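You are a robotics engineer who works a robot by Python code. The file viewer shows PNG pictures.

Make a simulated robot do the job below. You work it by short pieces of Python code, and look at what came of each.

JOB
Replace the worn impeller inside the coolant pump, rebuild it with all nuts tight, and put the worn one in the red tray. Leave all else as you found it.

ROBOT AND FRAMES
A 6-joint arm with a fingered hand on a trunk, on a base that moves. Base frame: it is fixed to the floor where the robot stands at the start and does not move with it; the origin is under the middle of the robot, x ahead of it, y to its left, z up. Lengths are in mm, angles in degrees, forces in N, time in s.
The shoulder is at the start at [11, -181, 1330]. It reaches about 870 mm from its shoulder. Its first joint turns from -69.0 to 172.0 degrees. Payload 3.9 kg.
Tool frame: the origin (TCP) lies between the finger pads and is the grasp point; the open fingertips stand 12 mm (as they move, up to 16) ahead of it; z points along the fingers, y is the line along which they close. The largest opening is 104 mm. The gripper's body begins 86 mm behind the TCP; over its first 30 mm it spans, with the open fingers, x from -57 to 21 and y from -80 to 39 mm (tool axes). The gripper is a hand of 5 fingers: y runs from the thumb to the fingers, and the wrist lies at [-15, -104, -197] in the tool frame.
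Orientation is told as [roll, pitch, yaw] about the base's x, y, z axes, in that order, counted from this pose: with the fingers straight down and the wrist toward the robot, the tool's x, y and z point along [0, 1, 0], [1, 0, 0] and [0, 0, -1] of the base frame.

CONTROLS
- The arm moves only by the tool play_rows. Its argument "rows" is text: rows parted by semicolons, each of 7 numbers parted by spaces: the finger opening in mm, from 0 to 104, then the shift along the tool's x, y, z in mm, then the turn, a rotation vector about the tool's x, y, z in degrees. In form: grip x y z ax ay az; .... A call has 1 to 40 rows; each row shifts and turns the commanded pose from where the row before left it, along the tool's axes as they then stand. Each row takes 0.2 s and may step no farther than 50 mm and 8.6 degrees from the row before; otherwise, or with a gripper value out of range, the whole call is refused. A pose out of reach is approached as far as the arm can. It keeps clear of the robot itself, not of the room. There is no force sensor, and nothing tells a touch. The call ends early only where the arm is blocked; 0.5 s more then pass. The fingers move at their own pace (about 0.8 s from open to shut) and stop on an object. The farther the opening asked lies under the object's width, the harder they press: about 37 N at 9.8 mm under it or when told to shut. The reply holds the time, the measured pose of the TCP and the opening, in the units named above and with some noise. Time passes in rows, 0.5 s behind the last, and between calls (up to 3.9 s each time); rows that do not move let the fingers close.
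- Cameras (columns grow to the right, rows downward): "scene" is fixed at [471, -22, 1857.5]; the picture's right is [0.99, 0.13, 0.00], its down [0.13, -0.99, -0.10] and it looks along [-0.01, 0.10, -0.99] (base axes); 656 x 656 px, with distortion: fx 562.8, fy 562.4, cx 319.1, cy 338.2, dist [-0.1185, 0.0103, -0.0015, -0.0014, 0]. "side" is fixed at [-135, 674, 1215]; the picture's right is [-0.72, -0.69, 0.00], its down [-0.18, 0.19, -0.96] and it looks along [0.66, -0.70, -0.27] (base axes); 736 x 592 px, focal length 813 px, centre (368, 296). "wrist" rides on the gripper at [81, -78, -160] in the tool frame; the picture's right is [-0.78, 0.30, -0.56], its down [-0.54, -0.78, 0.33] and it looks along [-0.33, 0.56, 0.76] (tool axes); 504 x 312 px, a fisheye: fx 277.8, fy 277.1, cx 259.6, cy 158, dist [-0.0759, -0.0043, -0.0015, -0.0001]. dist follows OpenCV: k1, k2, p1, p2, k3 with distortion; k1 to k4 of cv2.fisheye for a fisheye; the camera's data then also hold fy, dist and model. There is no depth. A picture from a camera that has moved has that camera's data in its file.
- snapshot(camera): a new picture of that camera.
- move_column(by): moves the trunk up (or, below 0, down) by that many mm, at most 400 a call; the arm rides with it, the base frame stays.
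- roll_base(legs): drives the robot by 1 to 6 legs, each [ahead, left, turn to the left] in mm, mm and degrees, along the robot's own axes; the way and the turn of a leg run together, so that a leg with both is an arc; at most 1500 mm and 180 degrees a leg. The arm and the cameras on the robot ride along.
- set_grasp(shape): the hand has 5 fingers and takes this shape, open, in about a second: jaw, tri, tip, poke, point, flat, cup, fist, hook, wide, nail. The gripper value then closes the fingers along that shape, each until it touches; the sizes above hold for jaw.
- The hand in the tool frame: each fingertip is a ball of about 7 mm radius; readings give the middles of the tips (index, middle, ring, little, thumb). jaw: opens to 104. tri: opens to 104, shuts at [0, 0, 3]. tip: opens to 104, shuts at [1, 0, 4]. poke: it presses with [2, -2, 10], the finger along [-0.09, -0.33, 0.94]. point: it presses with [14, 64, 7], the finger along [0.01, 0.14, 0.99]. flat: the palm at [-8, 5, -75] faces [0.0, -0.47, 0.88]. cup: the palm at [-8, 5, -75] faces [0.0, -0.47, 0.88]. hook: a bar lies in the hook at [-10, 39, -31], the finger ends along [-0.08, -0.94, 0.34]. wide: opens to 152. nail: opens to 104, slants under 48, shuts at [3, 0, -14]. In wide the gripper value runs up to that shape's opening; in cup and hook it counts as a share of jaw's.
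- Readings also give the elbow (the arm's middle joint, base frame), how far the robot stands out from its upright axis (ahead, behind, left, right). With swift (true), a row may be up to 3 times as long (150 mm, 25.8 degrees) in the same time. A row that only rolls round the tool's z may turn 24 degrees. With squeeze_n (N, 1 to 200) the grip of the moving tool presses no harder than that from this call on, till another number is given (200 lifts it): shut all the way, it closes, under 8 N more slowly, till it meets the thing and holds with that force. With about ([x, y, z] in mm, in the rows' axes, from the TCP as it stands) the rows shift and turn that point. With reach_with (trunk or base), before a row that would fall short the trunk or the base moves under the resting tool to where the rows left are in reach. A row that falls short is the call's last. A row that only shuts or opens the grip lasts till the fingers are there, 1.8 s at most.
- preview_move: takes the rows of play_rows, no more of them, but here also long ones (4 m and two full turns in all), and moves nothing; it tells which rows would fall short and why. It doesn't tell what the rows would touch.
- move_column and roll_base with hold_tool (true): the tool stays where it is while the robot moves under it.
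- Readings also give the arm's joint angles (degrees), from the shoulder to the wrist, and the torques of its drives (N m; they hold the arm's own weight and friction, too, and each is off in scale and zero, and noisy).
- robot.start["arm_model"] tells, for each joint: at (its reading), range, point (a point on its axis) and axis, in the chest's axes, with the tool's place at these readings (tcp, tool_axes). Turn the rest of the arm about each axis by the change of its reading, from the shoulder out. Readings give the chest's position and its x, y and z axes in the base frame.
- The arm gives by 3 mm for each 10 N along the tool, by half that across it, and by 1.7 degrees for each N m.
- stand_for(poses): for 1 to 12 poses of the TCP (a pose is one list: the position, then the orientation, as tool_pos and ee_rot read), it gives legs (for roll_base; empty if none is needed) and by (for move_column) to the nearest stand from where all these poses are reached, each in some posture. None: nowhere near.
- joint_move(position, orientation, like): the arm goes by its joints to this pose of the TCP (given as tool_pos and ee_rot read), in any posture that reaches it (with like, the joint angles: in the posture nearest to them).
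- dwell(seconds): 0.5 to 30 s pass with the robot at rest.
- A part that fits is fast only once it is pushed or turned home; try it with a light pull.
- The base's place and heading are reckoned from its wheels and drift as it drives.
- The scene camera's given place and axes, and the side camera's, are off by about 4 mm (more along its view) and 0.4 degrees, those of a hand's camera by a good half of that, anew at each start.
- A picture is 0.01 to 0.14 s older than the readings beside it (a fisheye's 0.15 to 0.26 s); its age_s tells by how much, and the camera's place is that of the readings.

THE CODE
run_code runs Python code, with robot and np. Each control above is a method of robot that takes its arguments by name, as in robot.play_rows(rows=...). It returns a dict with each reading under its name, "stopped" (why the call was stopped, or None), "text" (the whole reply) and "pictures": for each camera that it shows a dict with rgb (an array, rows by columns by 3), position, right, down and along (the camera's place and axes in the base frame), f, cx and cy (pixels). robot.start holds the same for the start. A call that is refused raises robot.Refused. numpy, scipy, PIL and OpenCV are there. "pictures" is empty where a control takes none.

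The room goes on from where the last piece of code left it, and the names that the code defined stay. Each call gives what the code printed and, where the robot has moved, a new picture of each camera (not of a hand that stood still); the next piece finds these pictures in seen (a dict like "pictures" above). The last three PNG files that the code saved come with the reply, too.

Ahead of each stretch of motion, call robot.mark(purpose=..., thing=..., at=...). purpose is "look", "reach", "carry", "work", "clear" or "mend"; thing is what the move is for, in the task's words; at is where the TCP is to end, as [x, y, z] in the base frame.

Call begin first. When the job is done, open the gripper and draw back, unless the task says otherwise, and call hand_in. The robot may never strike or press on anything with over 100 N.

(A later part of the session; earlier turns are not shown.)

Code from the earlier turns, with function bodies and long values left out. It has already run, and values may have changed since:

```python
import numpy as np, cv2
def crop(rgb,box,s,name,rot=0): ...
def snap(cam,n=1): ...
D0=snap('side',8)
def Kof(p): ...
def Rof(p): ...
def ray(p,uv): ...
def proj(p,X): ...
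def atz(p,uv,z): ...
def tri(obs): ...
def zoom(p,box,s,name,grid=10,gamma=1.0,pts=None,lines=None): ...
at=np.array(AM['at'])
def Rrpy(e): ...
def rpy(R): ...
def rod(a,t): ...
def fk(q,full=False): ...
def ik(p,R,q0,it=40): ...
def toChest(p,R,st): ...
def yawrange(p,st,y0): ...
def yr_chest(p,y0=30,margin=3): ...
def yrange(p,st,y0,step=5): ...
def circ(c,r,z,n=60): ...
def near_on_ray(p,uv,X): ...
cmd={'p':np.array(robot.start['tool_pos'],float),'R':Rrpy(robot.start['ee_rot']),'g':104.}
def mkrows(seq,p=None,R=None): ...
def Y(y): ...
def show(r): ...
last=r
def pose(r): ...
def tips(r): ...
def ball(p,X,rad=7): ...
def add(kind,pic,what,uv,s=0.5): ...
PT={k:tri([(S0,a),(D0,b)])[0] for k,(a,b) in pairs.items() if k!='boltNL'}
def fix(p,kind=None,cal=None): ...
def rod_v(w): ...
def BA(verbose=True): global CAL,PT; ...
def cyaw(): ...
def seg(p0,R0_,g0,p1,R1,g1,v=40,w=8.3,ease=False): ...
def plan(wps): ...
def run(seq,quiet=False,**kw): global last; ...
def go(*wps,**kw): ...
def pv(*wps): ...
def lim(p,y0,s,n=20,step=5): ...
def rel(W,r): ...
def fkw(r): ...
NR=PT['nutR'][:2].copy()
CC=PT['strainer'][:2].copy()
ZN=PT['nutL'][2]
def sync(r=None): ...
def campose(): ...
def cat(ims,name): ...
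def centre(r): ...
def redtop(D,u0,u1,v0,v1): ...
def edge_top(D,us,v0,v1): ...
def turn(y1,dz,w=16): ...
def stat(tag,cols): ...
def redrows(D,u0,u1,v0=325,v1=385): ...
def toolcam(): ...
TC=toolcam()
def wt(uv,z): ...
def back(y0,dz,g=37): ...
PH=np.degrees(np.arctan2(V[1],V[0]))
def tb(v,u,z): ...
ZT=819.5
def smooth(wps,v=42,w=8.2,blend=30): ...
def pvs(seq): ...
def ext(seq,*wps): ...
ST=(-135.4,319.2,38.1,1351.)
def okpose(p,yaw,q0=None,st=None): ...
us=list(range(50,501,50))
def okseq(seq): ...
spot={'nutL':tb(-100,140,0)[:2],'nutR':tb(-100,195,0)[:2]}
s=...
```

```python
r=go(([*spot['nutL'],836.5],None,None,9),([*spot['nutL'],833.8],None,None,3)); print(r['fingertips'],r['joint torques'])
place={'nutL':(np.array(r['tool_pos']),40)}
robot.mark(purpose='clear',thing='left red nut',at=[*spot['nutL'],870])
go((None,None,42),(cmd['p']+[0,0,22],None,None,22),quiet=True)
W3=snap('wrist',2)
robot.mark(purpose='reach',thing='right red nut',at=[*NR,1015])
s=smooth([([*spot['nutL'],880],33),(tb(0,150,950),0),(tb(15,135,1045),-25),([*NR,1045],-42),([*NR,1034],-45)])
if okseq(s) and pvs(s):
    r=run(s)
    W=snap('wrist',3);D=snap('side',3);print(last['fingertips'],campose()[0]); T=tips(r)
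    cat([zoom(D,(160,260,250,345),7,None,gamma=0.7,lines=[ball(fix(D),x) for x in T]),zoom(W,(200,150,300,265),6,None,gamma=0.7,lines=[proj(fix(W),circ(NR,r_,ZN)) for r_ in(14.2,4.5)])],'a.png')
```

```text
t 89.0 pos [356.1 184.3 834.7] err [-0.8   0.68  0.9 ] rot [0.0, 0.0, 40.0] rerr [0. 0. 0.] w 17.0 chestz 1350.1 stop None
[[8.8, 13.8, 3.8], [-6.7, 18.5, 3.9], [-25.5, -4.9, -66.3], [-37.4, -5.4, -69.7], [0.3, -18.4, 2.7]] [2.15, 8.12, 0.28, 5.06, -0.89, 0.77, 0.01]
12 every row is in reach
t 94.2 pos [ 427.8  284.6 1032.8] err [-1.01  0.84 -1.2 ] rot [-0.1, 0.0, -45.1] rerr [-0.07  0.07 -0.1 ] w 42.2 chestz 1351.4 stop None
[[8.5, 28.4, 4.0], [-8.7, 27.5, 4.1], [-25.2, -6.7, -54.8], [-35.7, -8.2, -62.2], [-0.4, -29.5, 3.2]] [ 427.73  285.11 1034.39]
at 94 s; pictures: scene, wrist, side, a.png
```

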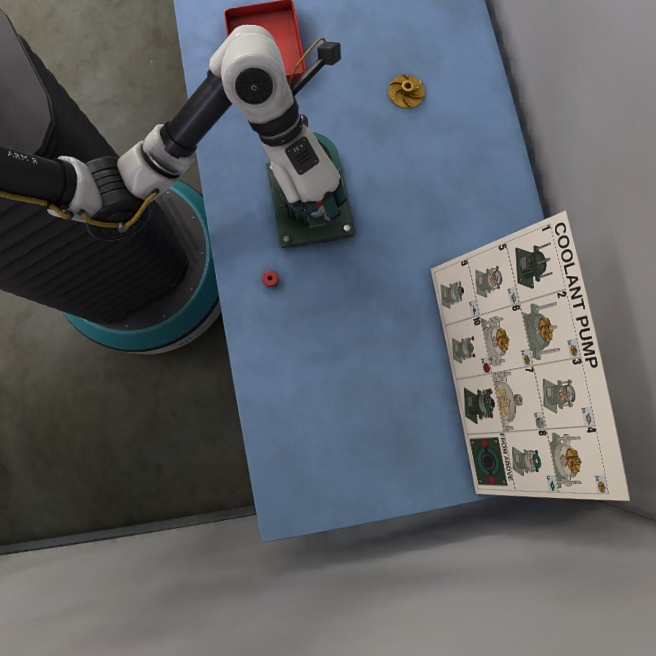

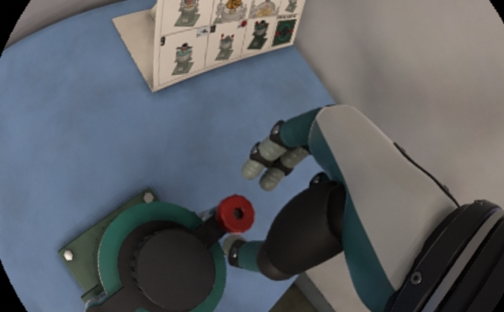

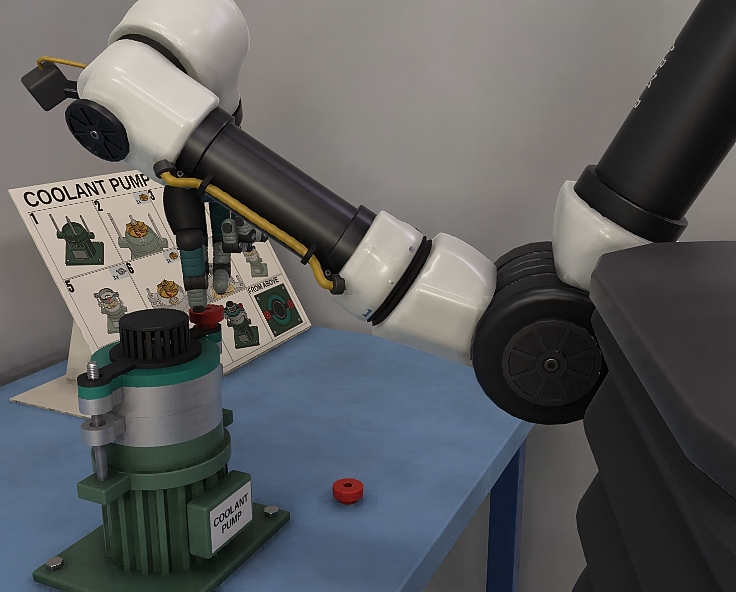

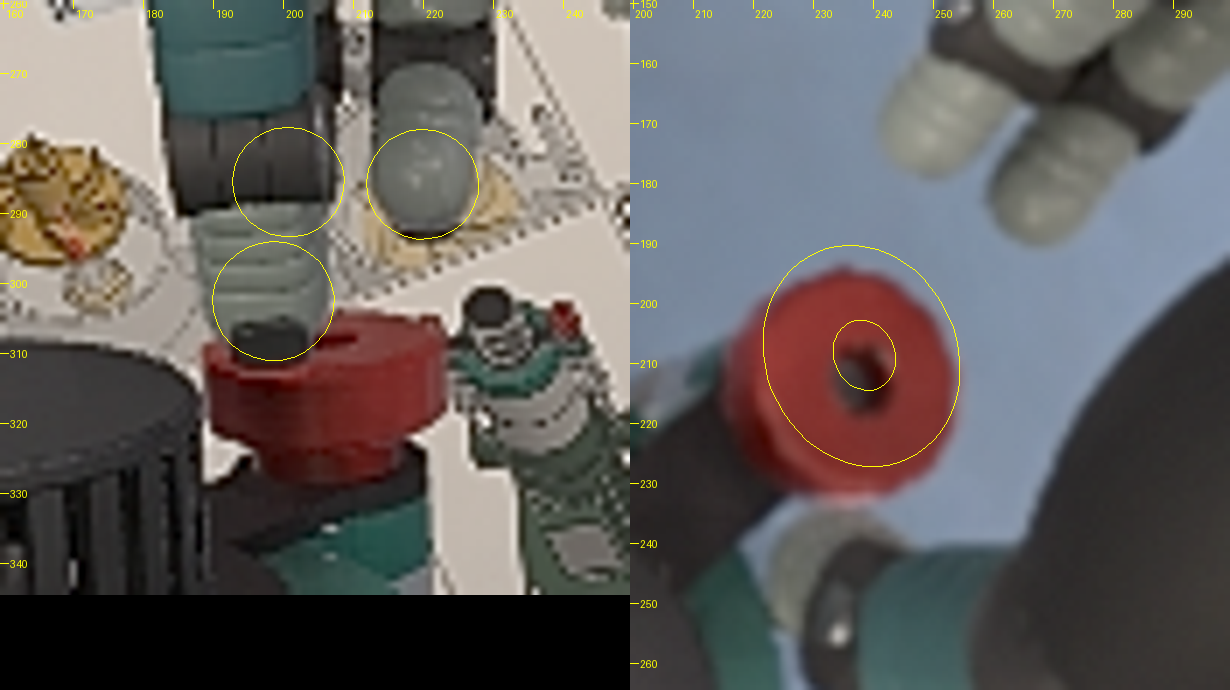

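```python
W4,D4,r4=W,D,r
print('nut in tool',wt((238.0,213.0),1033.5-ZN))
zoom(W4,(40,170,270,312),6,'a.png',gamma=0.7,pts=proj(fix(W4),[PT[k] for k in('boltFL','boltFR','strainer','nutR')]),lines=[proj(fix(W4),circ(CC,26.5,PT['strainer'][2])),proj(fix(W4),circ(CC,50,997))])
print(rel(W4,r4)[0])
```

```text
nut in tool [-1.13 -0.92 17.63]
[  81.32  -77.78 -162.14]
at 94 s; pictures: a.png
```

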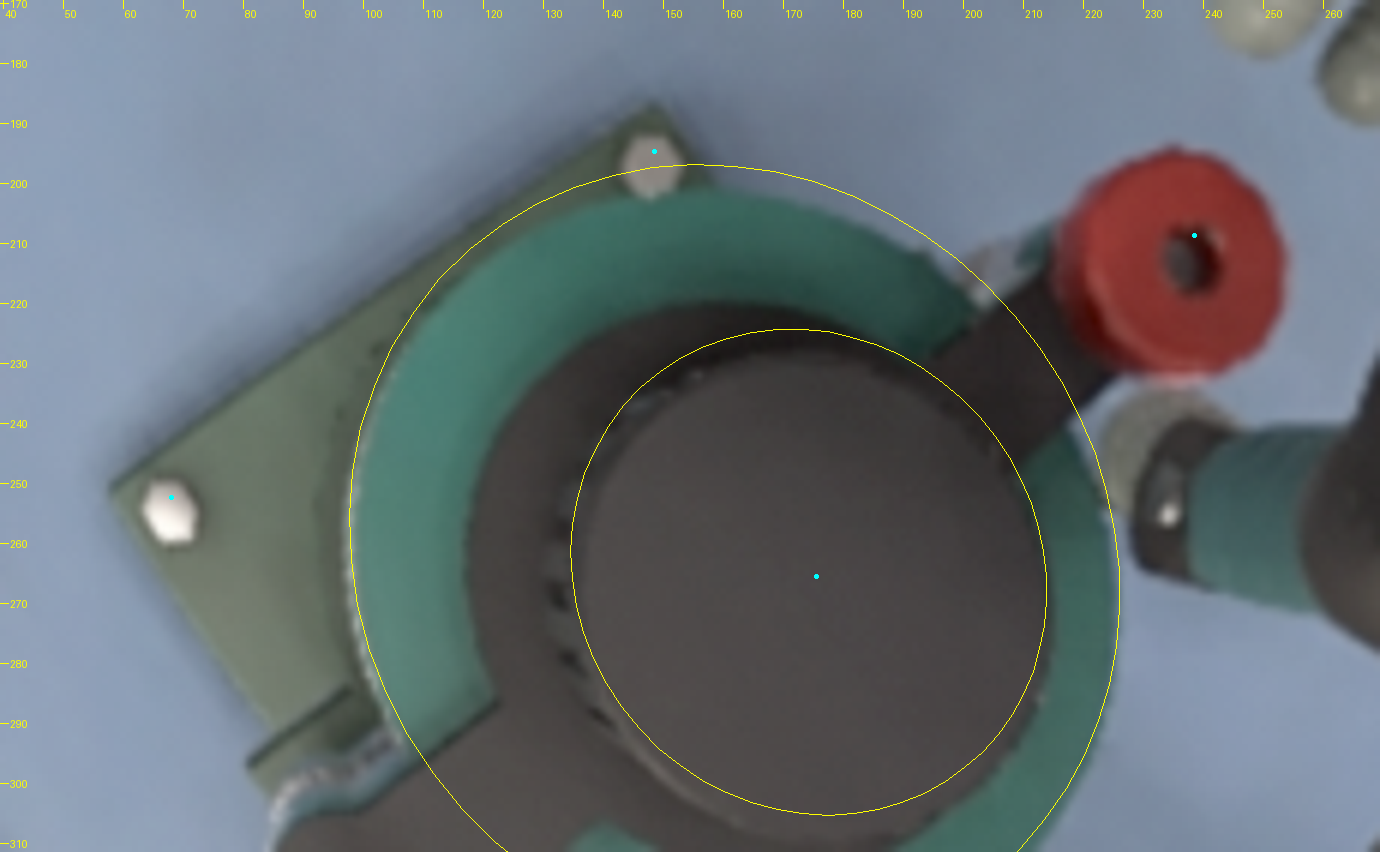

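```python
def toolshift(dx,dy,dz=0): return cmd['p']+cmd['R']@np.array([dx,dy,dz])
p1=toolshift(-1.4,-1.5,18.6)
go((p1+[0,0,8],-47,38,12),(p1,-48,38,8),quiet=True); print(last['tool_pos'])
W=snap('wrist',2);Da=snap('side',1)
go((None,None,10),squeeze_n=35,quiet=True); print(last['fingertips'],centre(last))
robot.mark(purpose='work',thing='right red nut',at=[*NR,1015])
go(*turn(132,0.6,17.5),quiet=True); totR=180
print(redrows(D0,212,218,290,330))
D,Wb=stat(totR,(212,218,290,330)); print(last['fingertips'],centre(last))
cat([zoom(W,(210,160,290,255),5,None,gamma=0.7,pts=proj(TC,[0.3,0.6,-0.9])),zoom(Wb,(210,160,290,255),5,None,gamma=0.7),zoom(D,(160,260,250,345),6,None,gamma=0.7)],'a.png')
```

```text
[426.1, 284.7, 1015.0]
[[10.3, 17.6, 4.8], [-10.0, 16.3, 2.9], [-24.8, -6.7, -59.6], [-36.8, -7.6, -66.3], [0.0, -16.9, 2.0]] (array([1.14, 1.55]), np.float64(18.483250510450265), array([ 427.86,  283.7 , 1011.16]))
291.5
180 cmdz 1016.00 z 1015.4 camz 1015.5 tipz 1012.6 xy [429.86 283.84] w 19.9 red 291.5 tau [7.25, 0.51, 6.49, 1.9, -0.08, 0.22]
[[7.8, 16.9, 3.4], [-10.0, 16.3, 2.9], [-24.0, -3.6, -66.0], [-37.5, -5.6, -71.3], [-1.7, -18.7, 2.1]] (array([-0.54,  0.06]), np.float64(18.794335425306592), array([ 429.86,  283.84, 1012.6 ]))
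at 99 s; pictures: scene, wrist, side, a.png
```

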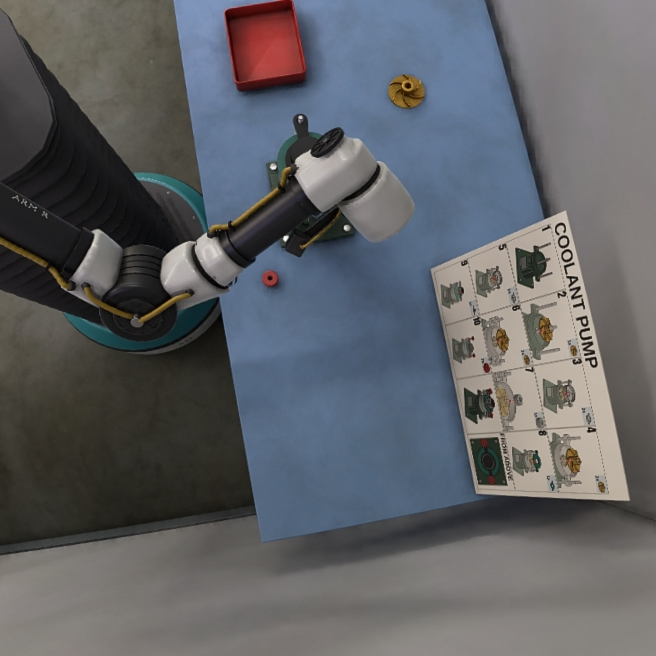

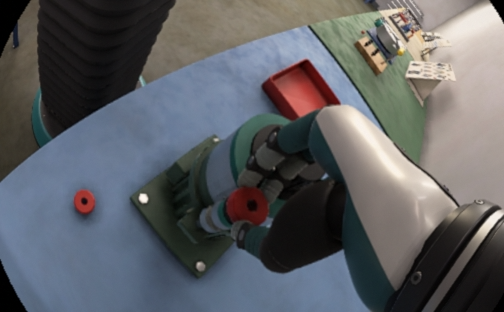

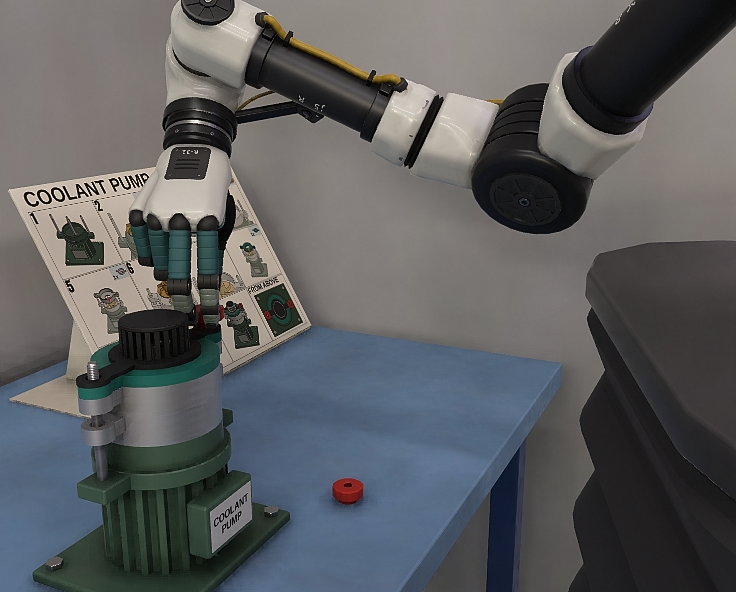

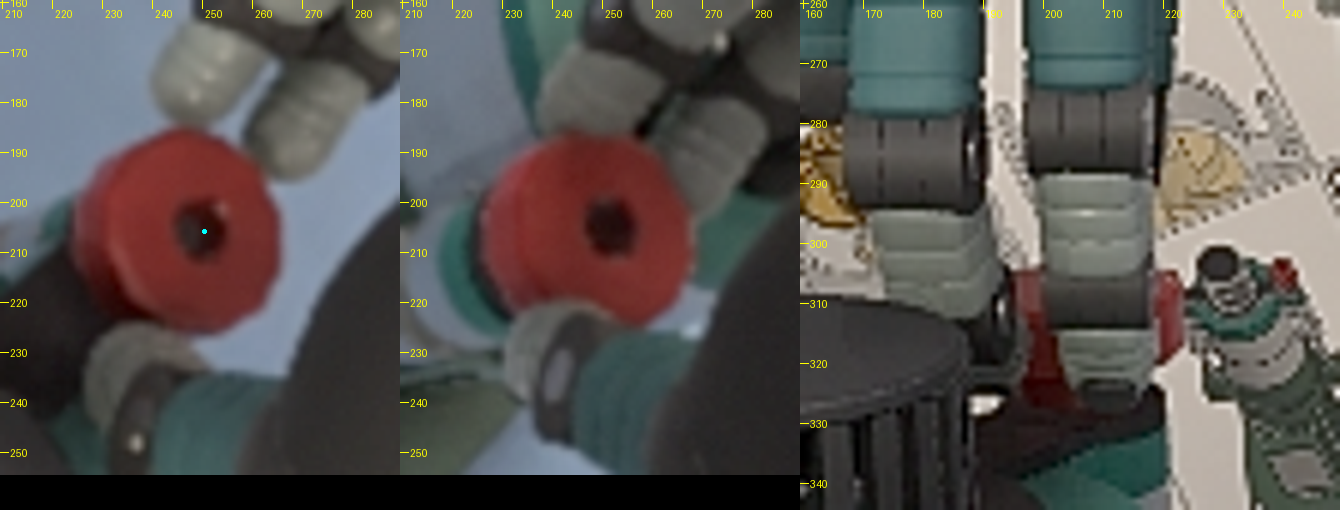

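```python
def stroke(y0,y1,dz0,dz1,g=35,w=19.2):
    z=cmd['p'].copy(); s=np.sign(y1-y0)
    return [(None,None,g),(z+[0,0,dz0],y1-8*s,None),(None,y0,None,None,w),(None,None,None),(None,None,10),(z+[0,0,dz0+dz1],y0+8*s,None),(None,y1,None,None,w)]
ims=[]
for i in range(6):
    go(*stroke(-48,132,0,0.62),squeeze_n=22,quiet=True); totR+=180
    D,W=stat(totR,None); print(centre(last)[:2]); ims.append(zoom(D,(185,290,235,340),5,None,gamma=0.7))
    if last['width']<15: break
cat(ims,'a.png')
```

```text
360 cmdz 1016.62 z 1017.3 camz 1015.2 tipz 1014.3 xy [428.4  285.25] w 18.3 red  tau [8.85, 0.38, 5.84, 1.11, -0.49, 0.26]
(array([-0.78,  0.27]), np.float64(17.079440673227328))
540 cmdz 1017.24 z 1017.9 camz 1017.9 tipz 1014.1 xy [428.89 284.49] w 19.2 red  tau [9.69, 0.07, 5.81, 0.88, -0.66, 0.23]
(array([-0.12, -0.15]), np.float64(18.45525348957585))
720 cmdz 1017.86 z 1018.4 camz 1019.5 tipz 1015.1 xy [428.34 284.06] w 21.5 red  tau [8.57, 0.58, 5.61, 1.35, -0.52, 0.26]
(array([ 0.01, -0.07]), np.float64(19.011770378287856))
900 cmdz 1018.48 z 1018.2 camz 1019.5 tipz 1014.7 xy [427.49 284.72] w 18.5 red  tau [8.64, 0.22, 5.26, 0.83, -0.62, 0.2]
(array([ 0.07, -0.35]), np.float64(18.77697294377202))
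1080 cmdz 1019.10 z 1018.9 camz 1019.5 tipz 1015.6 xy [429.2  286.15] w 20.8 red  tau [8.59, 0.22, 5.5, 1.2, -1.02, 0.34]
(array([-0.22,  0.25]), np.float64(18.954255329865436))
1260 cmdz 1019.72 z 1020.3 camz 1020.1 tipz 1016.5 xy [427.93 283.75] w 18.9 red  tau [9.18, 0.23, 4.97, 0.82, -1.03, 0.22]
(array([2.11, 0.18]), np.float64(18.88675111092403))
at 140 s; pictures: scene, wrist, side, a.png
```

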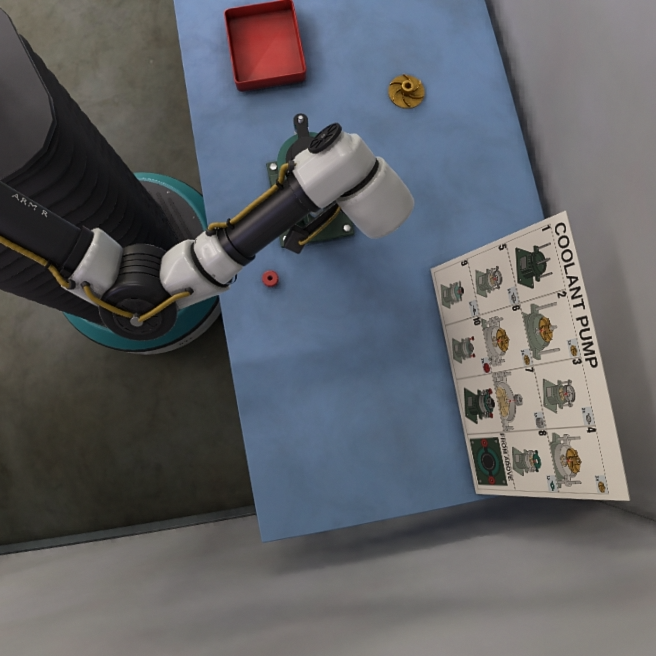

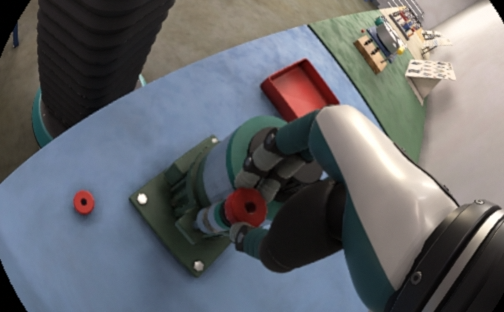

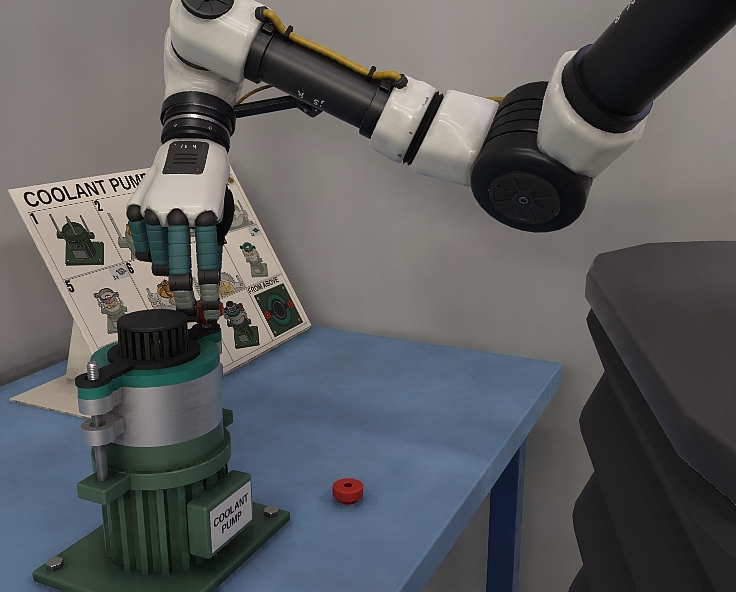

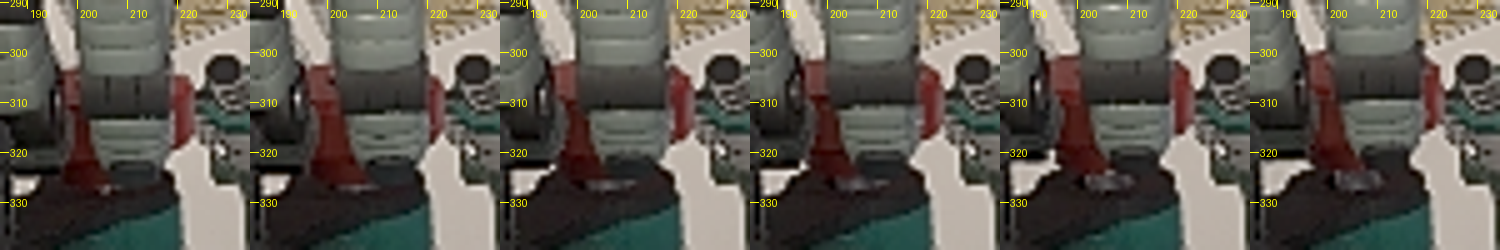

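```python
go(*stroke(-48,132,0,2.6),squeeze_n=22,quiet=True); totR+=180
D,W=stat(totR,None); print(centre(last)[:2],last['fingertips'])
cat([ims[-1],zoom(D,(185,290,235,340),5,None,gamma=0.7),zoom(W,(210,160,290,255),4,None,gamma=0.7)],'a.png')
```

```text
1440 cmdz 1022.32 z 1023.1 camz 1022.9 tipz 1020.0 xy [426.79 285.76] w 20.6 red  tau [8.13, 0.3, 5.44, 1.02, 0.0, 0.13]
(array([0.4 , 1.36]), np.float64(18.698772526401886)) [[8.1, 18.4, 3.6], [-10.0, 16.9, 3.2], [-25.1, -5.7, -65.2], [-37.3, -5.5, -70.6], [-0.8, -17.3, 2.4]]
at 147 s; pictures: scene, wrist, side, a.png
```

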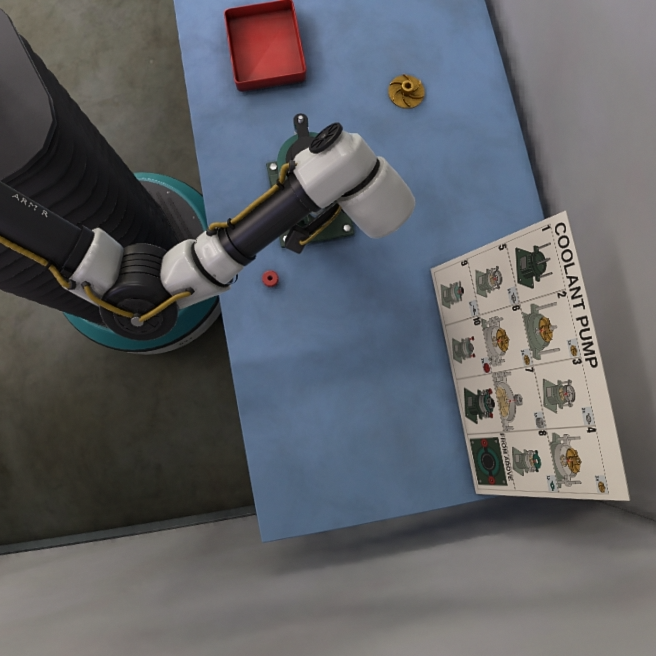

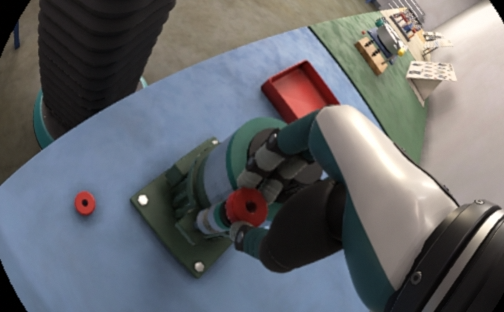

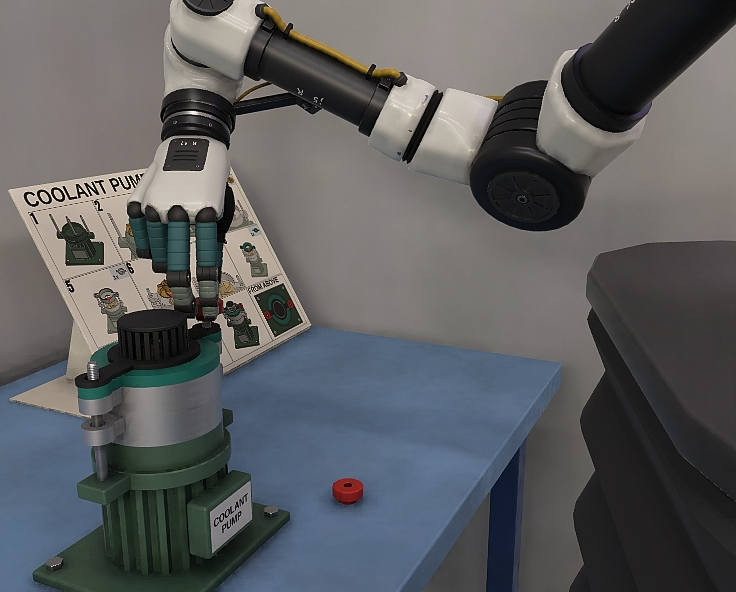

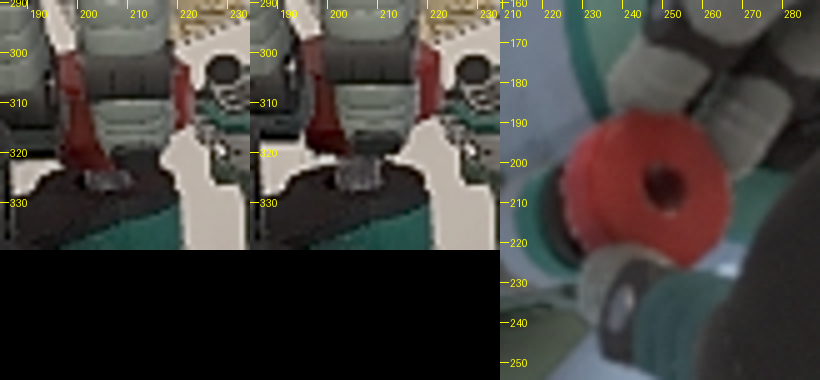

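```python
robot.mark(purpose='carry',thing='right red nut',at=[*spot['nutR'],835])
s=plan([(cmd['p']+[0,0,11],131,None,6)])
def exts(seq,wps,**kw):
    sv=dict(cmd); cmd['p'],cmd['R'],cmd['g']=seq[-1]; s=seq+smooth(wps,**kw); cmd.update(sv); return s
s=exts(s,[(cmd['p']+[0,0,18],126),(tb(40,140,1035),95),(tb(10,185,940),65),([*spot['nutR'],868],45),([*spot['nutR'],842],40)])
if okseq(s) and pvs(s):
    run(s)
    W=snap('wrist',2);D=snap('side',2);print(last['fingertips'],campose()[0])
    u,v=proj(fix(D),[*spot['nutR'],830]).astype(int)
    cat([zoom(D,(u-45,v-45,u+45,v+35),6,None,gamma=0.7,lines=[proj(fix(D),circ(last['tool_pos'],9,ZT))]),zoom(W,(210,160,300,255),5,None,gamma=0.7)],'a.png')
```

```text
15 would fall short: row 12, 13, 14 (row 12: the arm can't take that pose from this posture; short by 11.0 mm and 2.0 degrees; another posture of the arm reaches the last pose; with reach_with the robot looks for a place from which the rows are in reach)
at 147 s; pictures: scene, wrist, side
```

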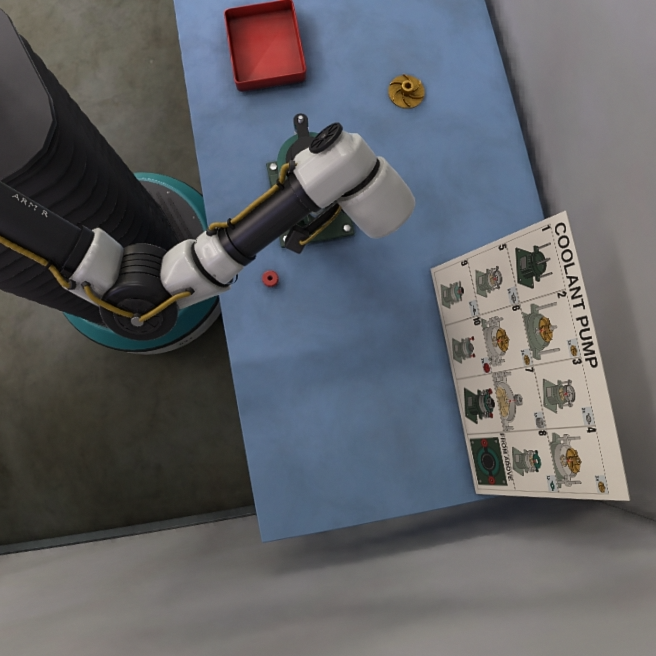

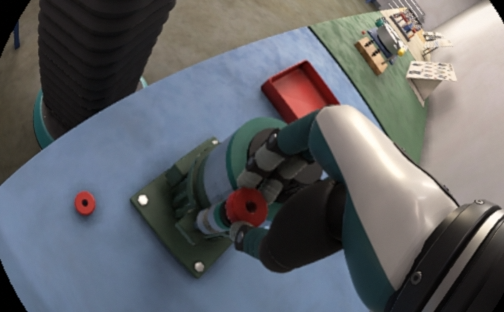

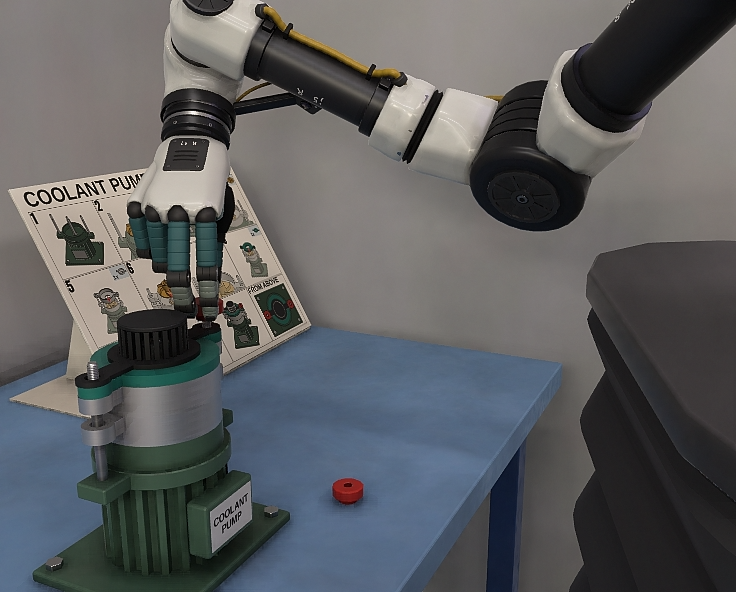

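```python
spot['nutR']=tb(-40,165,0)[:2]
robot.mark(purpose='carry',thing='right red nut',at=[*spot['nutR'],835])
s=plan([(cmd['p']+[0,0,11],131,None,6)])
s=exts(s,[(cmd['p']+[0,0,18],126),(tb(40,150,1035),95),(tb(15,170,945),65),([*spot['nutR'],880],48),([*spot['nutR'],842],42)])
if okseq(s) and pvs(s):
    run(s)
    W=snap('wrist',2);D=snap('side',2);print(last['fingertips'],campose()[0])
    u,v=proj(fix(D),[*spot['nutR'],830]).astype(int)
    cat([zoom(D,(u-45,v-45,u+45,v+35),6,None,gamma=0.7,lines=[proj(fix(D),circ(last['tool_pos'],9,ZT))]),zoom(W,(210,160,300,255),5,None,gamma=0.7)],'a.png')
```

```text
14 every row is in reach
t 149.9 pos [421.3 176.1 841.8] err [-0.43 -2.94 -0.2 ] rot [0.1, 0.3, 41.7] rerr [-0.13  0.29 -0.3 ] w 21.5 chestz 1351.1 stop None
[[8.1, 18.4, 3.6], [-8.7, 18.1, 2.8], [-25.1, -4.4, -66.5], [-36.5, -6.3, -71.5], [-0.2, -18.2, 3.0]] [419.92 176.86 841.73]
at 150 s; pictures: scene, wrist, side, a.png
```

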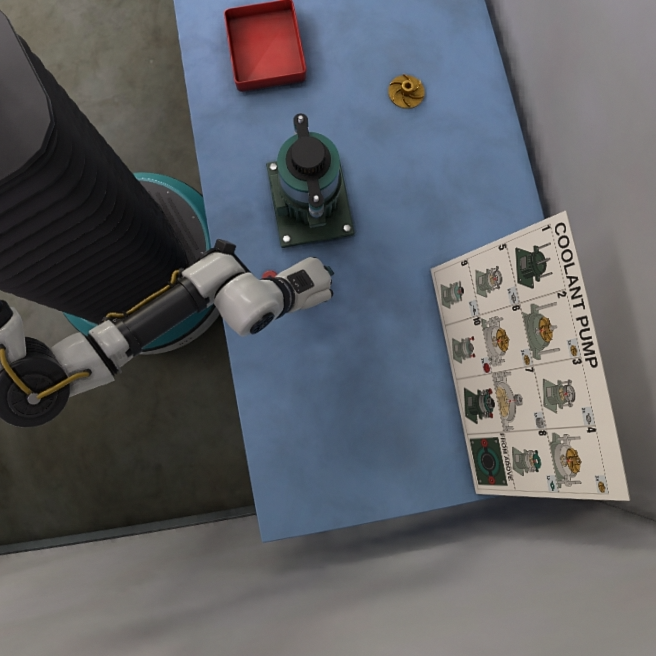

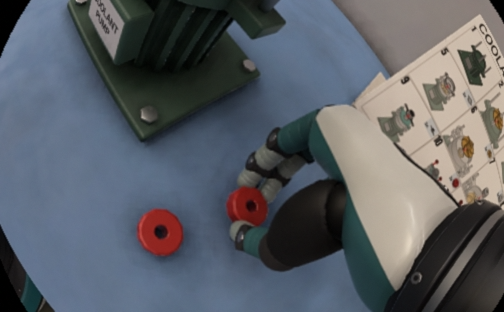

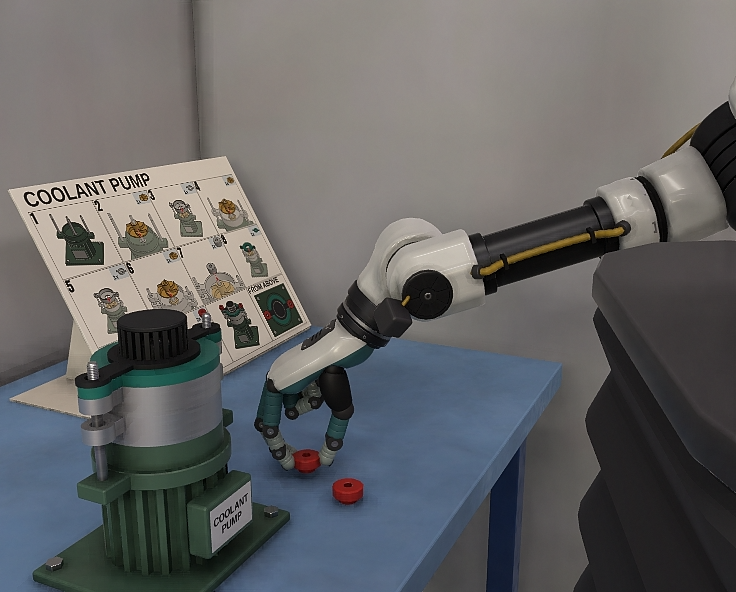

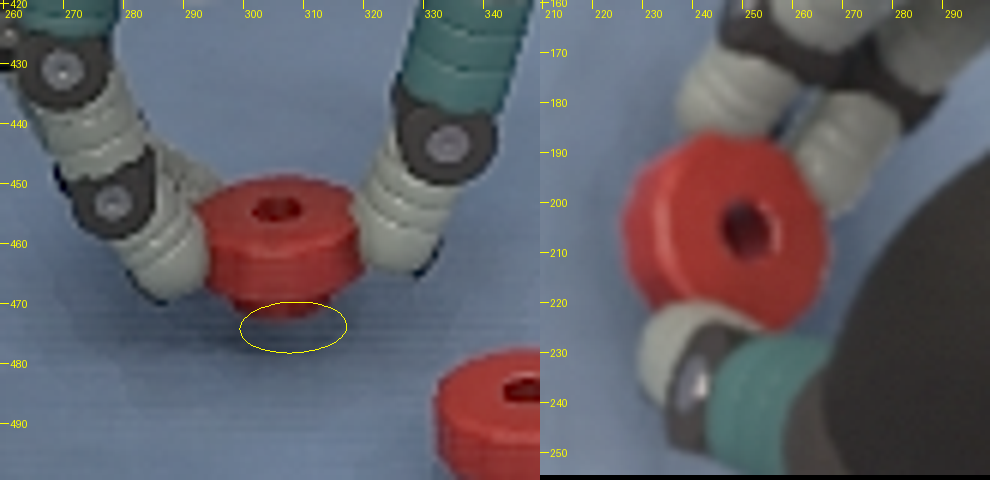

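```python
r=go((cmd['p']+[0,0,-7.6],None,None,4)); 
place['nutR']=(np.array(r['tool_pos']),42)
robot.mark(purpose='clear',thing='right red nut',at=[*spot['nutR'],870])
go((None,None,42),(cmd['p']+[0,0,20],None,None,22),quiet=True)
robot.mark(purpose='reach',thing='strainer',at=[*CC,1019])
s=smooth([([*spot['nutR'],890],38,45),(tb(15,160,960),28,55),(tb(40,130,1055),PH,68),([*CC,1062],PH,70),([*CC,1042],PH,70)])
if okseq(s) and pvs(s):
    r=run(s)
    W=snap('wrist',3);D=snap('side',3);print(last['fingertips'],campose()[0]); T=tips(r)
    cat([zoom(D,(70,260,230,390),6,None,gamma=0.7,lines=[ball(fix(D),x) for x in T]),zoom(W,(150,110,330,300),4,None,gamma=0.7,lines=[proj(TC,circ([0,0],26,r['tool_pos'][2]-1025))])],'a.png')
```

```text
t 150.9 pos [420.4 177.6 834.7] err [-1.33 -1.44  0.3 ] rot [0.0, 0.2, 41.7] rerr [-0.13  0.15 -0.3 ] w 22.0 chestz 1351.6 stop None
10 every row is in reach
t 156.4 pos [ 406.7  348.3 1042.4] err [-0.39  0.12  0.4 ] rot [0.0, 0.0, 18.6] rerr [0.   0.   0.02] w 69.0 chestz 1351.0 stop None
[[9.1, 42.1, 3.5], [-9.3, 41.3, 3.3], [-25.0, -7.0, -55.7], [-36.8, -7.3, -62.1], [-0.2, -42.8, 3.0]] [ 407.43  347.68 1043.63]
at 156 s; pictures: scene, wrist, side, a.png
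```

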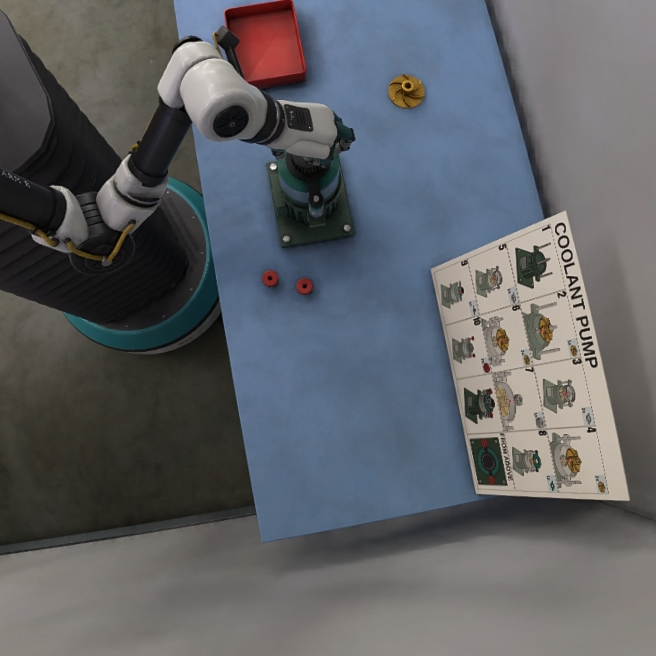

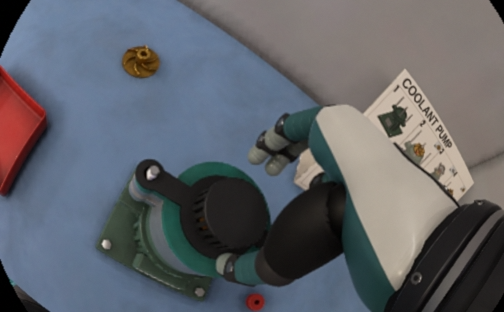

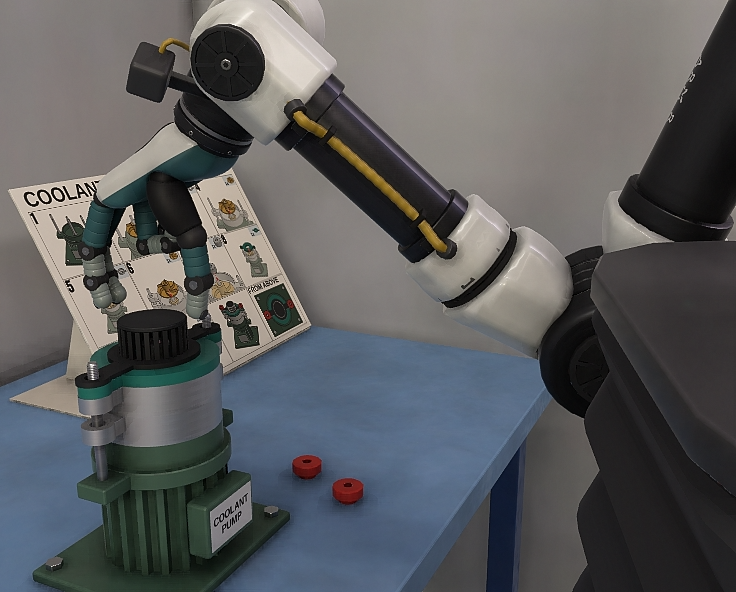

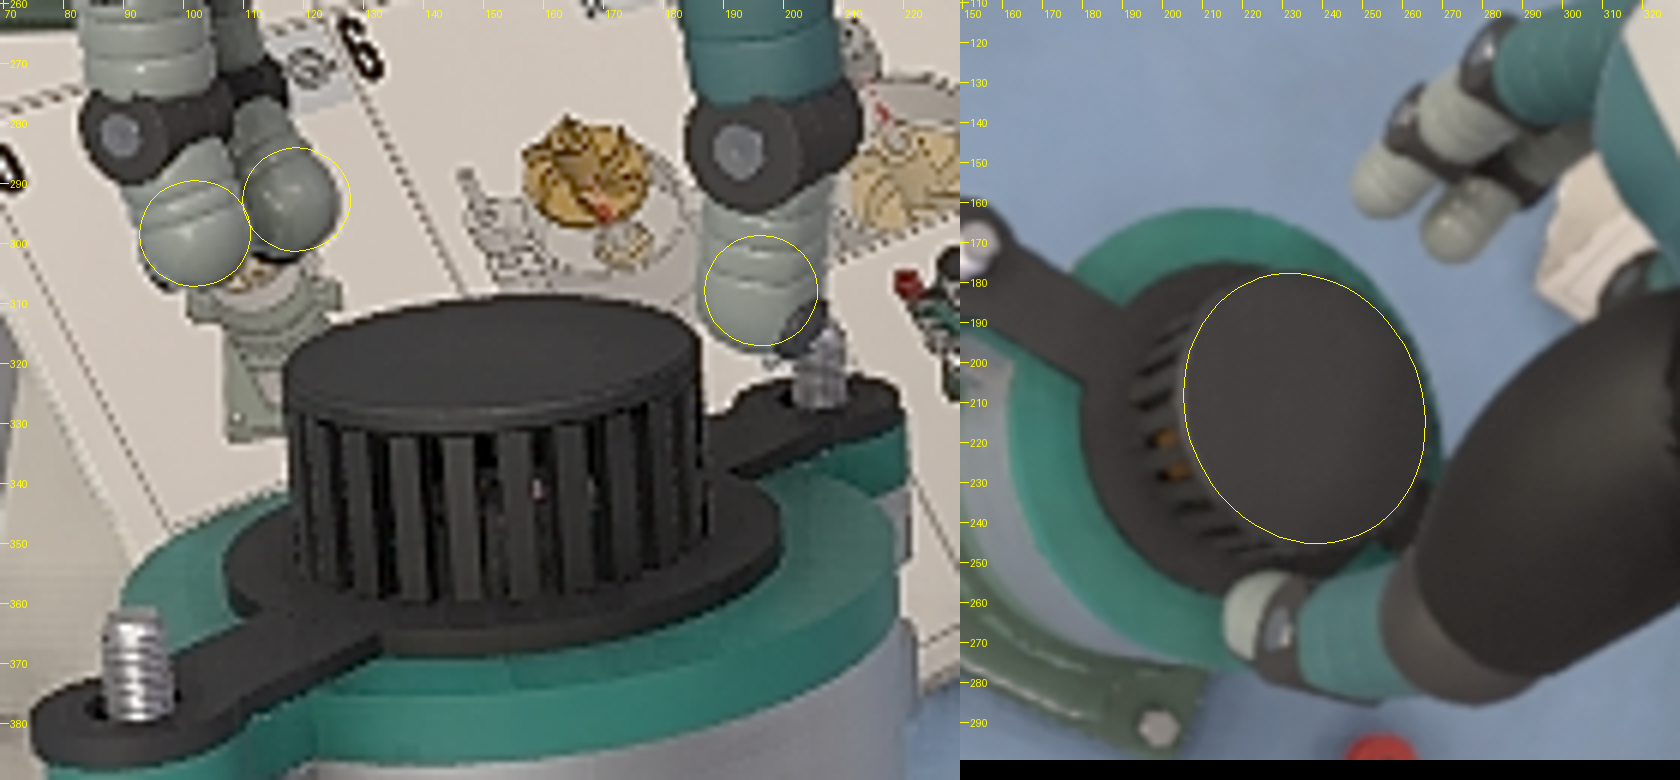

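```python
REF={}
def rec(name,n=2):
    REF[name]=dict(W=snap('wrist',n),D=snap('side',n),S=snap('scene',n),r={k:v for k,v in last.items() if k!='pictures'},cmd=dict(cmd)); return REF[name]
go((cmd['p']+[0,0,-24],None,66,12),(None,None,None),(None,None,30),squeeze_n=15); print(last['fingertips'],centre(last))
a=rec('str_grip')
robot.mark(purpose='carry',thing='strainer',at=list(tb(115,245,841)))
go((cmd['p']+[0,0,20],None,None,6)); print(last['fingertips'],centre(last))
b=rec('str_up')
cat([zoom(b['D'],(60,270,235,400),5,None,gamma=0.7),zoom(b['W'],(130,120,300,290),4,None,gamma=0.7)],'a.png')
```

```text
t 158.6 pos [ 405.8  348.1 1018.3] err [-1.29 -0.08  0.3 ] rot [0.0, 0.0, 18.6] rerr [0.   0.   0.02] w 45.3 chestz 1350.9 stop None
[[9.2, 29.8, 4.7], [-8.6, 30.0, 3.8], [-25.0, -7.5, -61.7], [-36.5, -6.1, -66.9], [0.1, -31.2, 2.6]] (array([-0.04, -0.  ]), np.float64(31.199350165782104), array([ 405.81,  348.07, 1014.6 ]))
t 159.9 pos [ 406.7  349.1 1038.4] err [-0.39  0.92  0.4 ] rot [0.0, 0.0, 18.6] rerr [0.   0.   0.02] w 45.1 chestz 1351.0 stop None
[[9.2, 29.8, 4.7], [-8.6, 30.0, 3.8], [-24.7, -5.4, -65.1], [-36.3, -6.1, -70.6], [0.1, -31.2, 2.6]] (array([-0.04, -0.  ]), np.float64(31.199350165782104), array([ 406.71,  349.07, 1034.7 ]))
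at 160 s; pictures: scene, wrist, side, a.png
```

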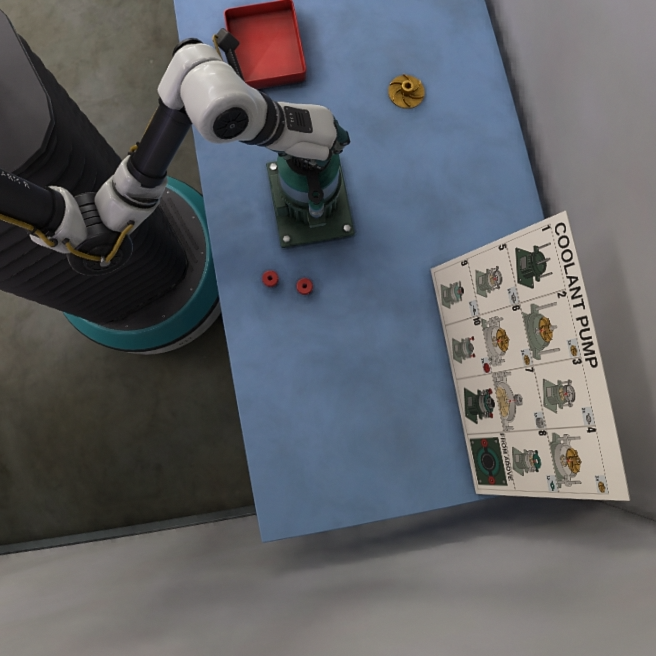

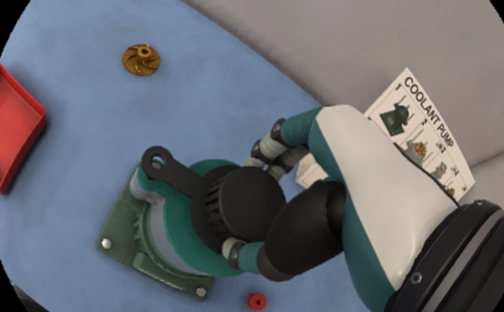

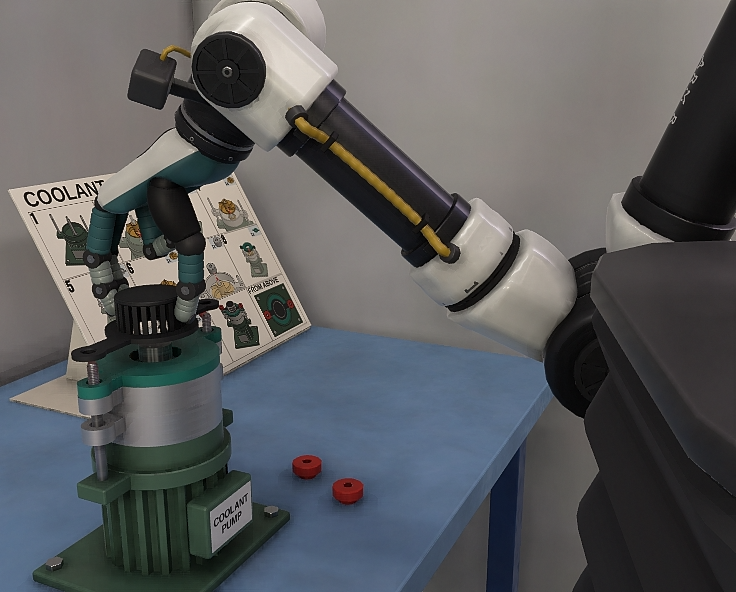

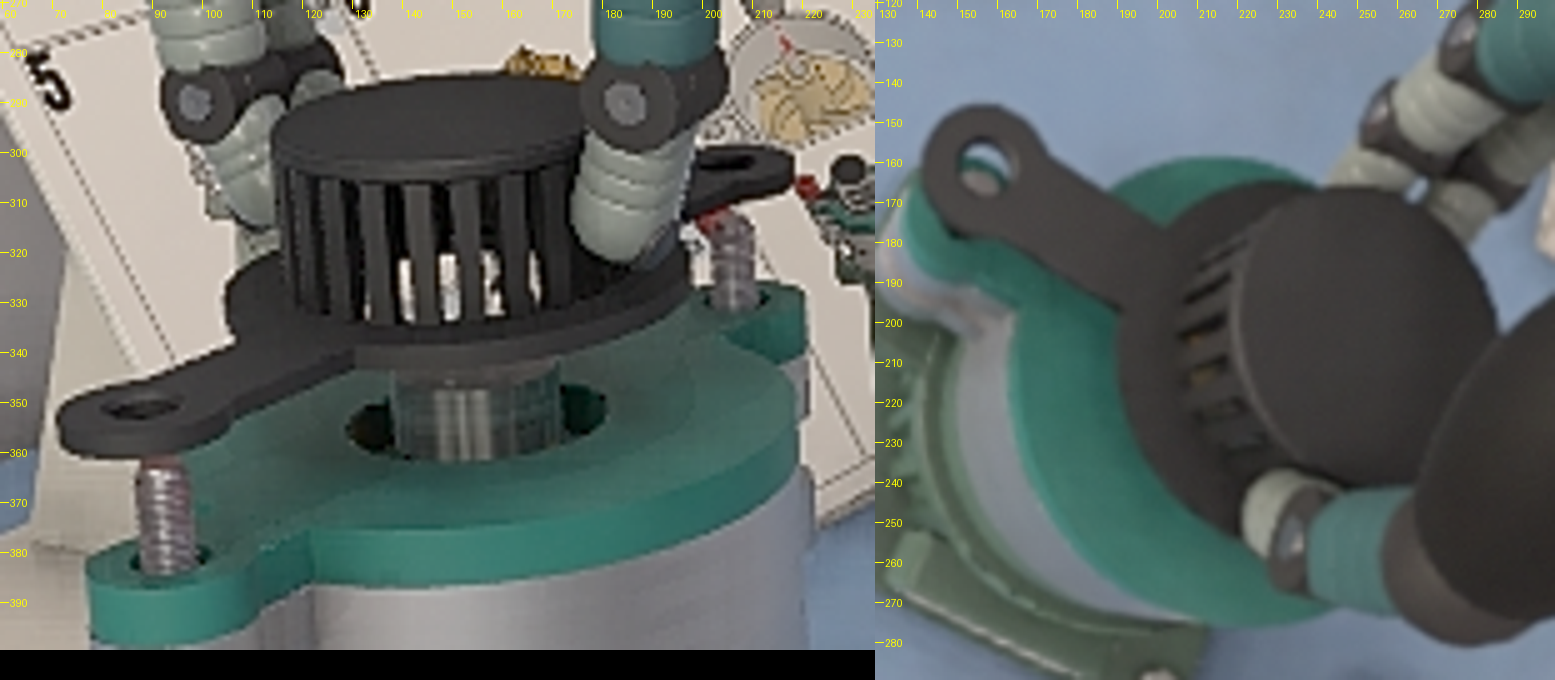

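```python
spot['str']=tb(118,245,0)[:2]
s=smooth([(cmd['p']+[0,0,22],),(tb(70,190,1055),),([*spot['str'],950],),([*spot['str'],850],)])
if okseq(s) and pvs(s):
    r=run(s)
    b=rec('str_hover')
    cat([zoom(b['D'],(180,340,340,460),5,None,gamma=0.7,lines=[proj(fix(b['D']),circ(last['tool_pos'],35,ZT))]),zoom(b['W'],(130,120,300,290),4,None,gamma=0.7),zoom(b['S'],(255,262,320,302),6,None,gamma=0.7)],'a.png')
    zoom(b['D'],(285,445,370,510),8,'b.png',gamma=0.7)
```

```text
12 every row is in reach
t 163.3 pos [595.9 152.5 850.5] err [-1.09 -1.04  0.5 ] rot [0.0, 0.0, 18.6] rerr [0.   0.   0.02] w 44.9 chestz 1351.3 stop None
at 163 s; pictures: scene, wrist, side, a.png, b.png
```

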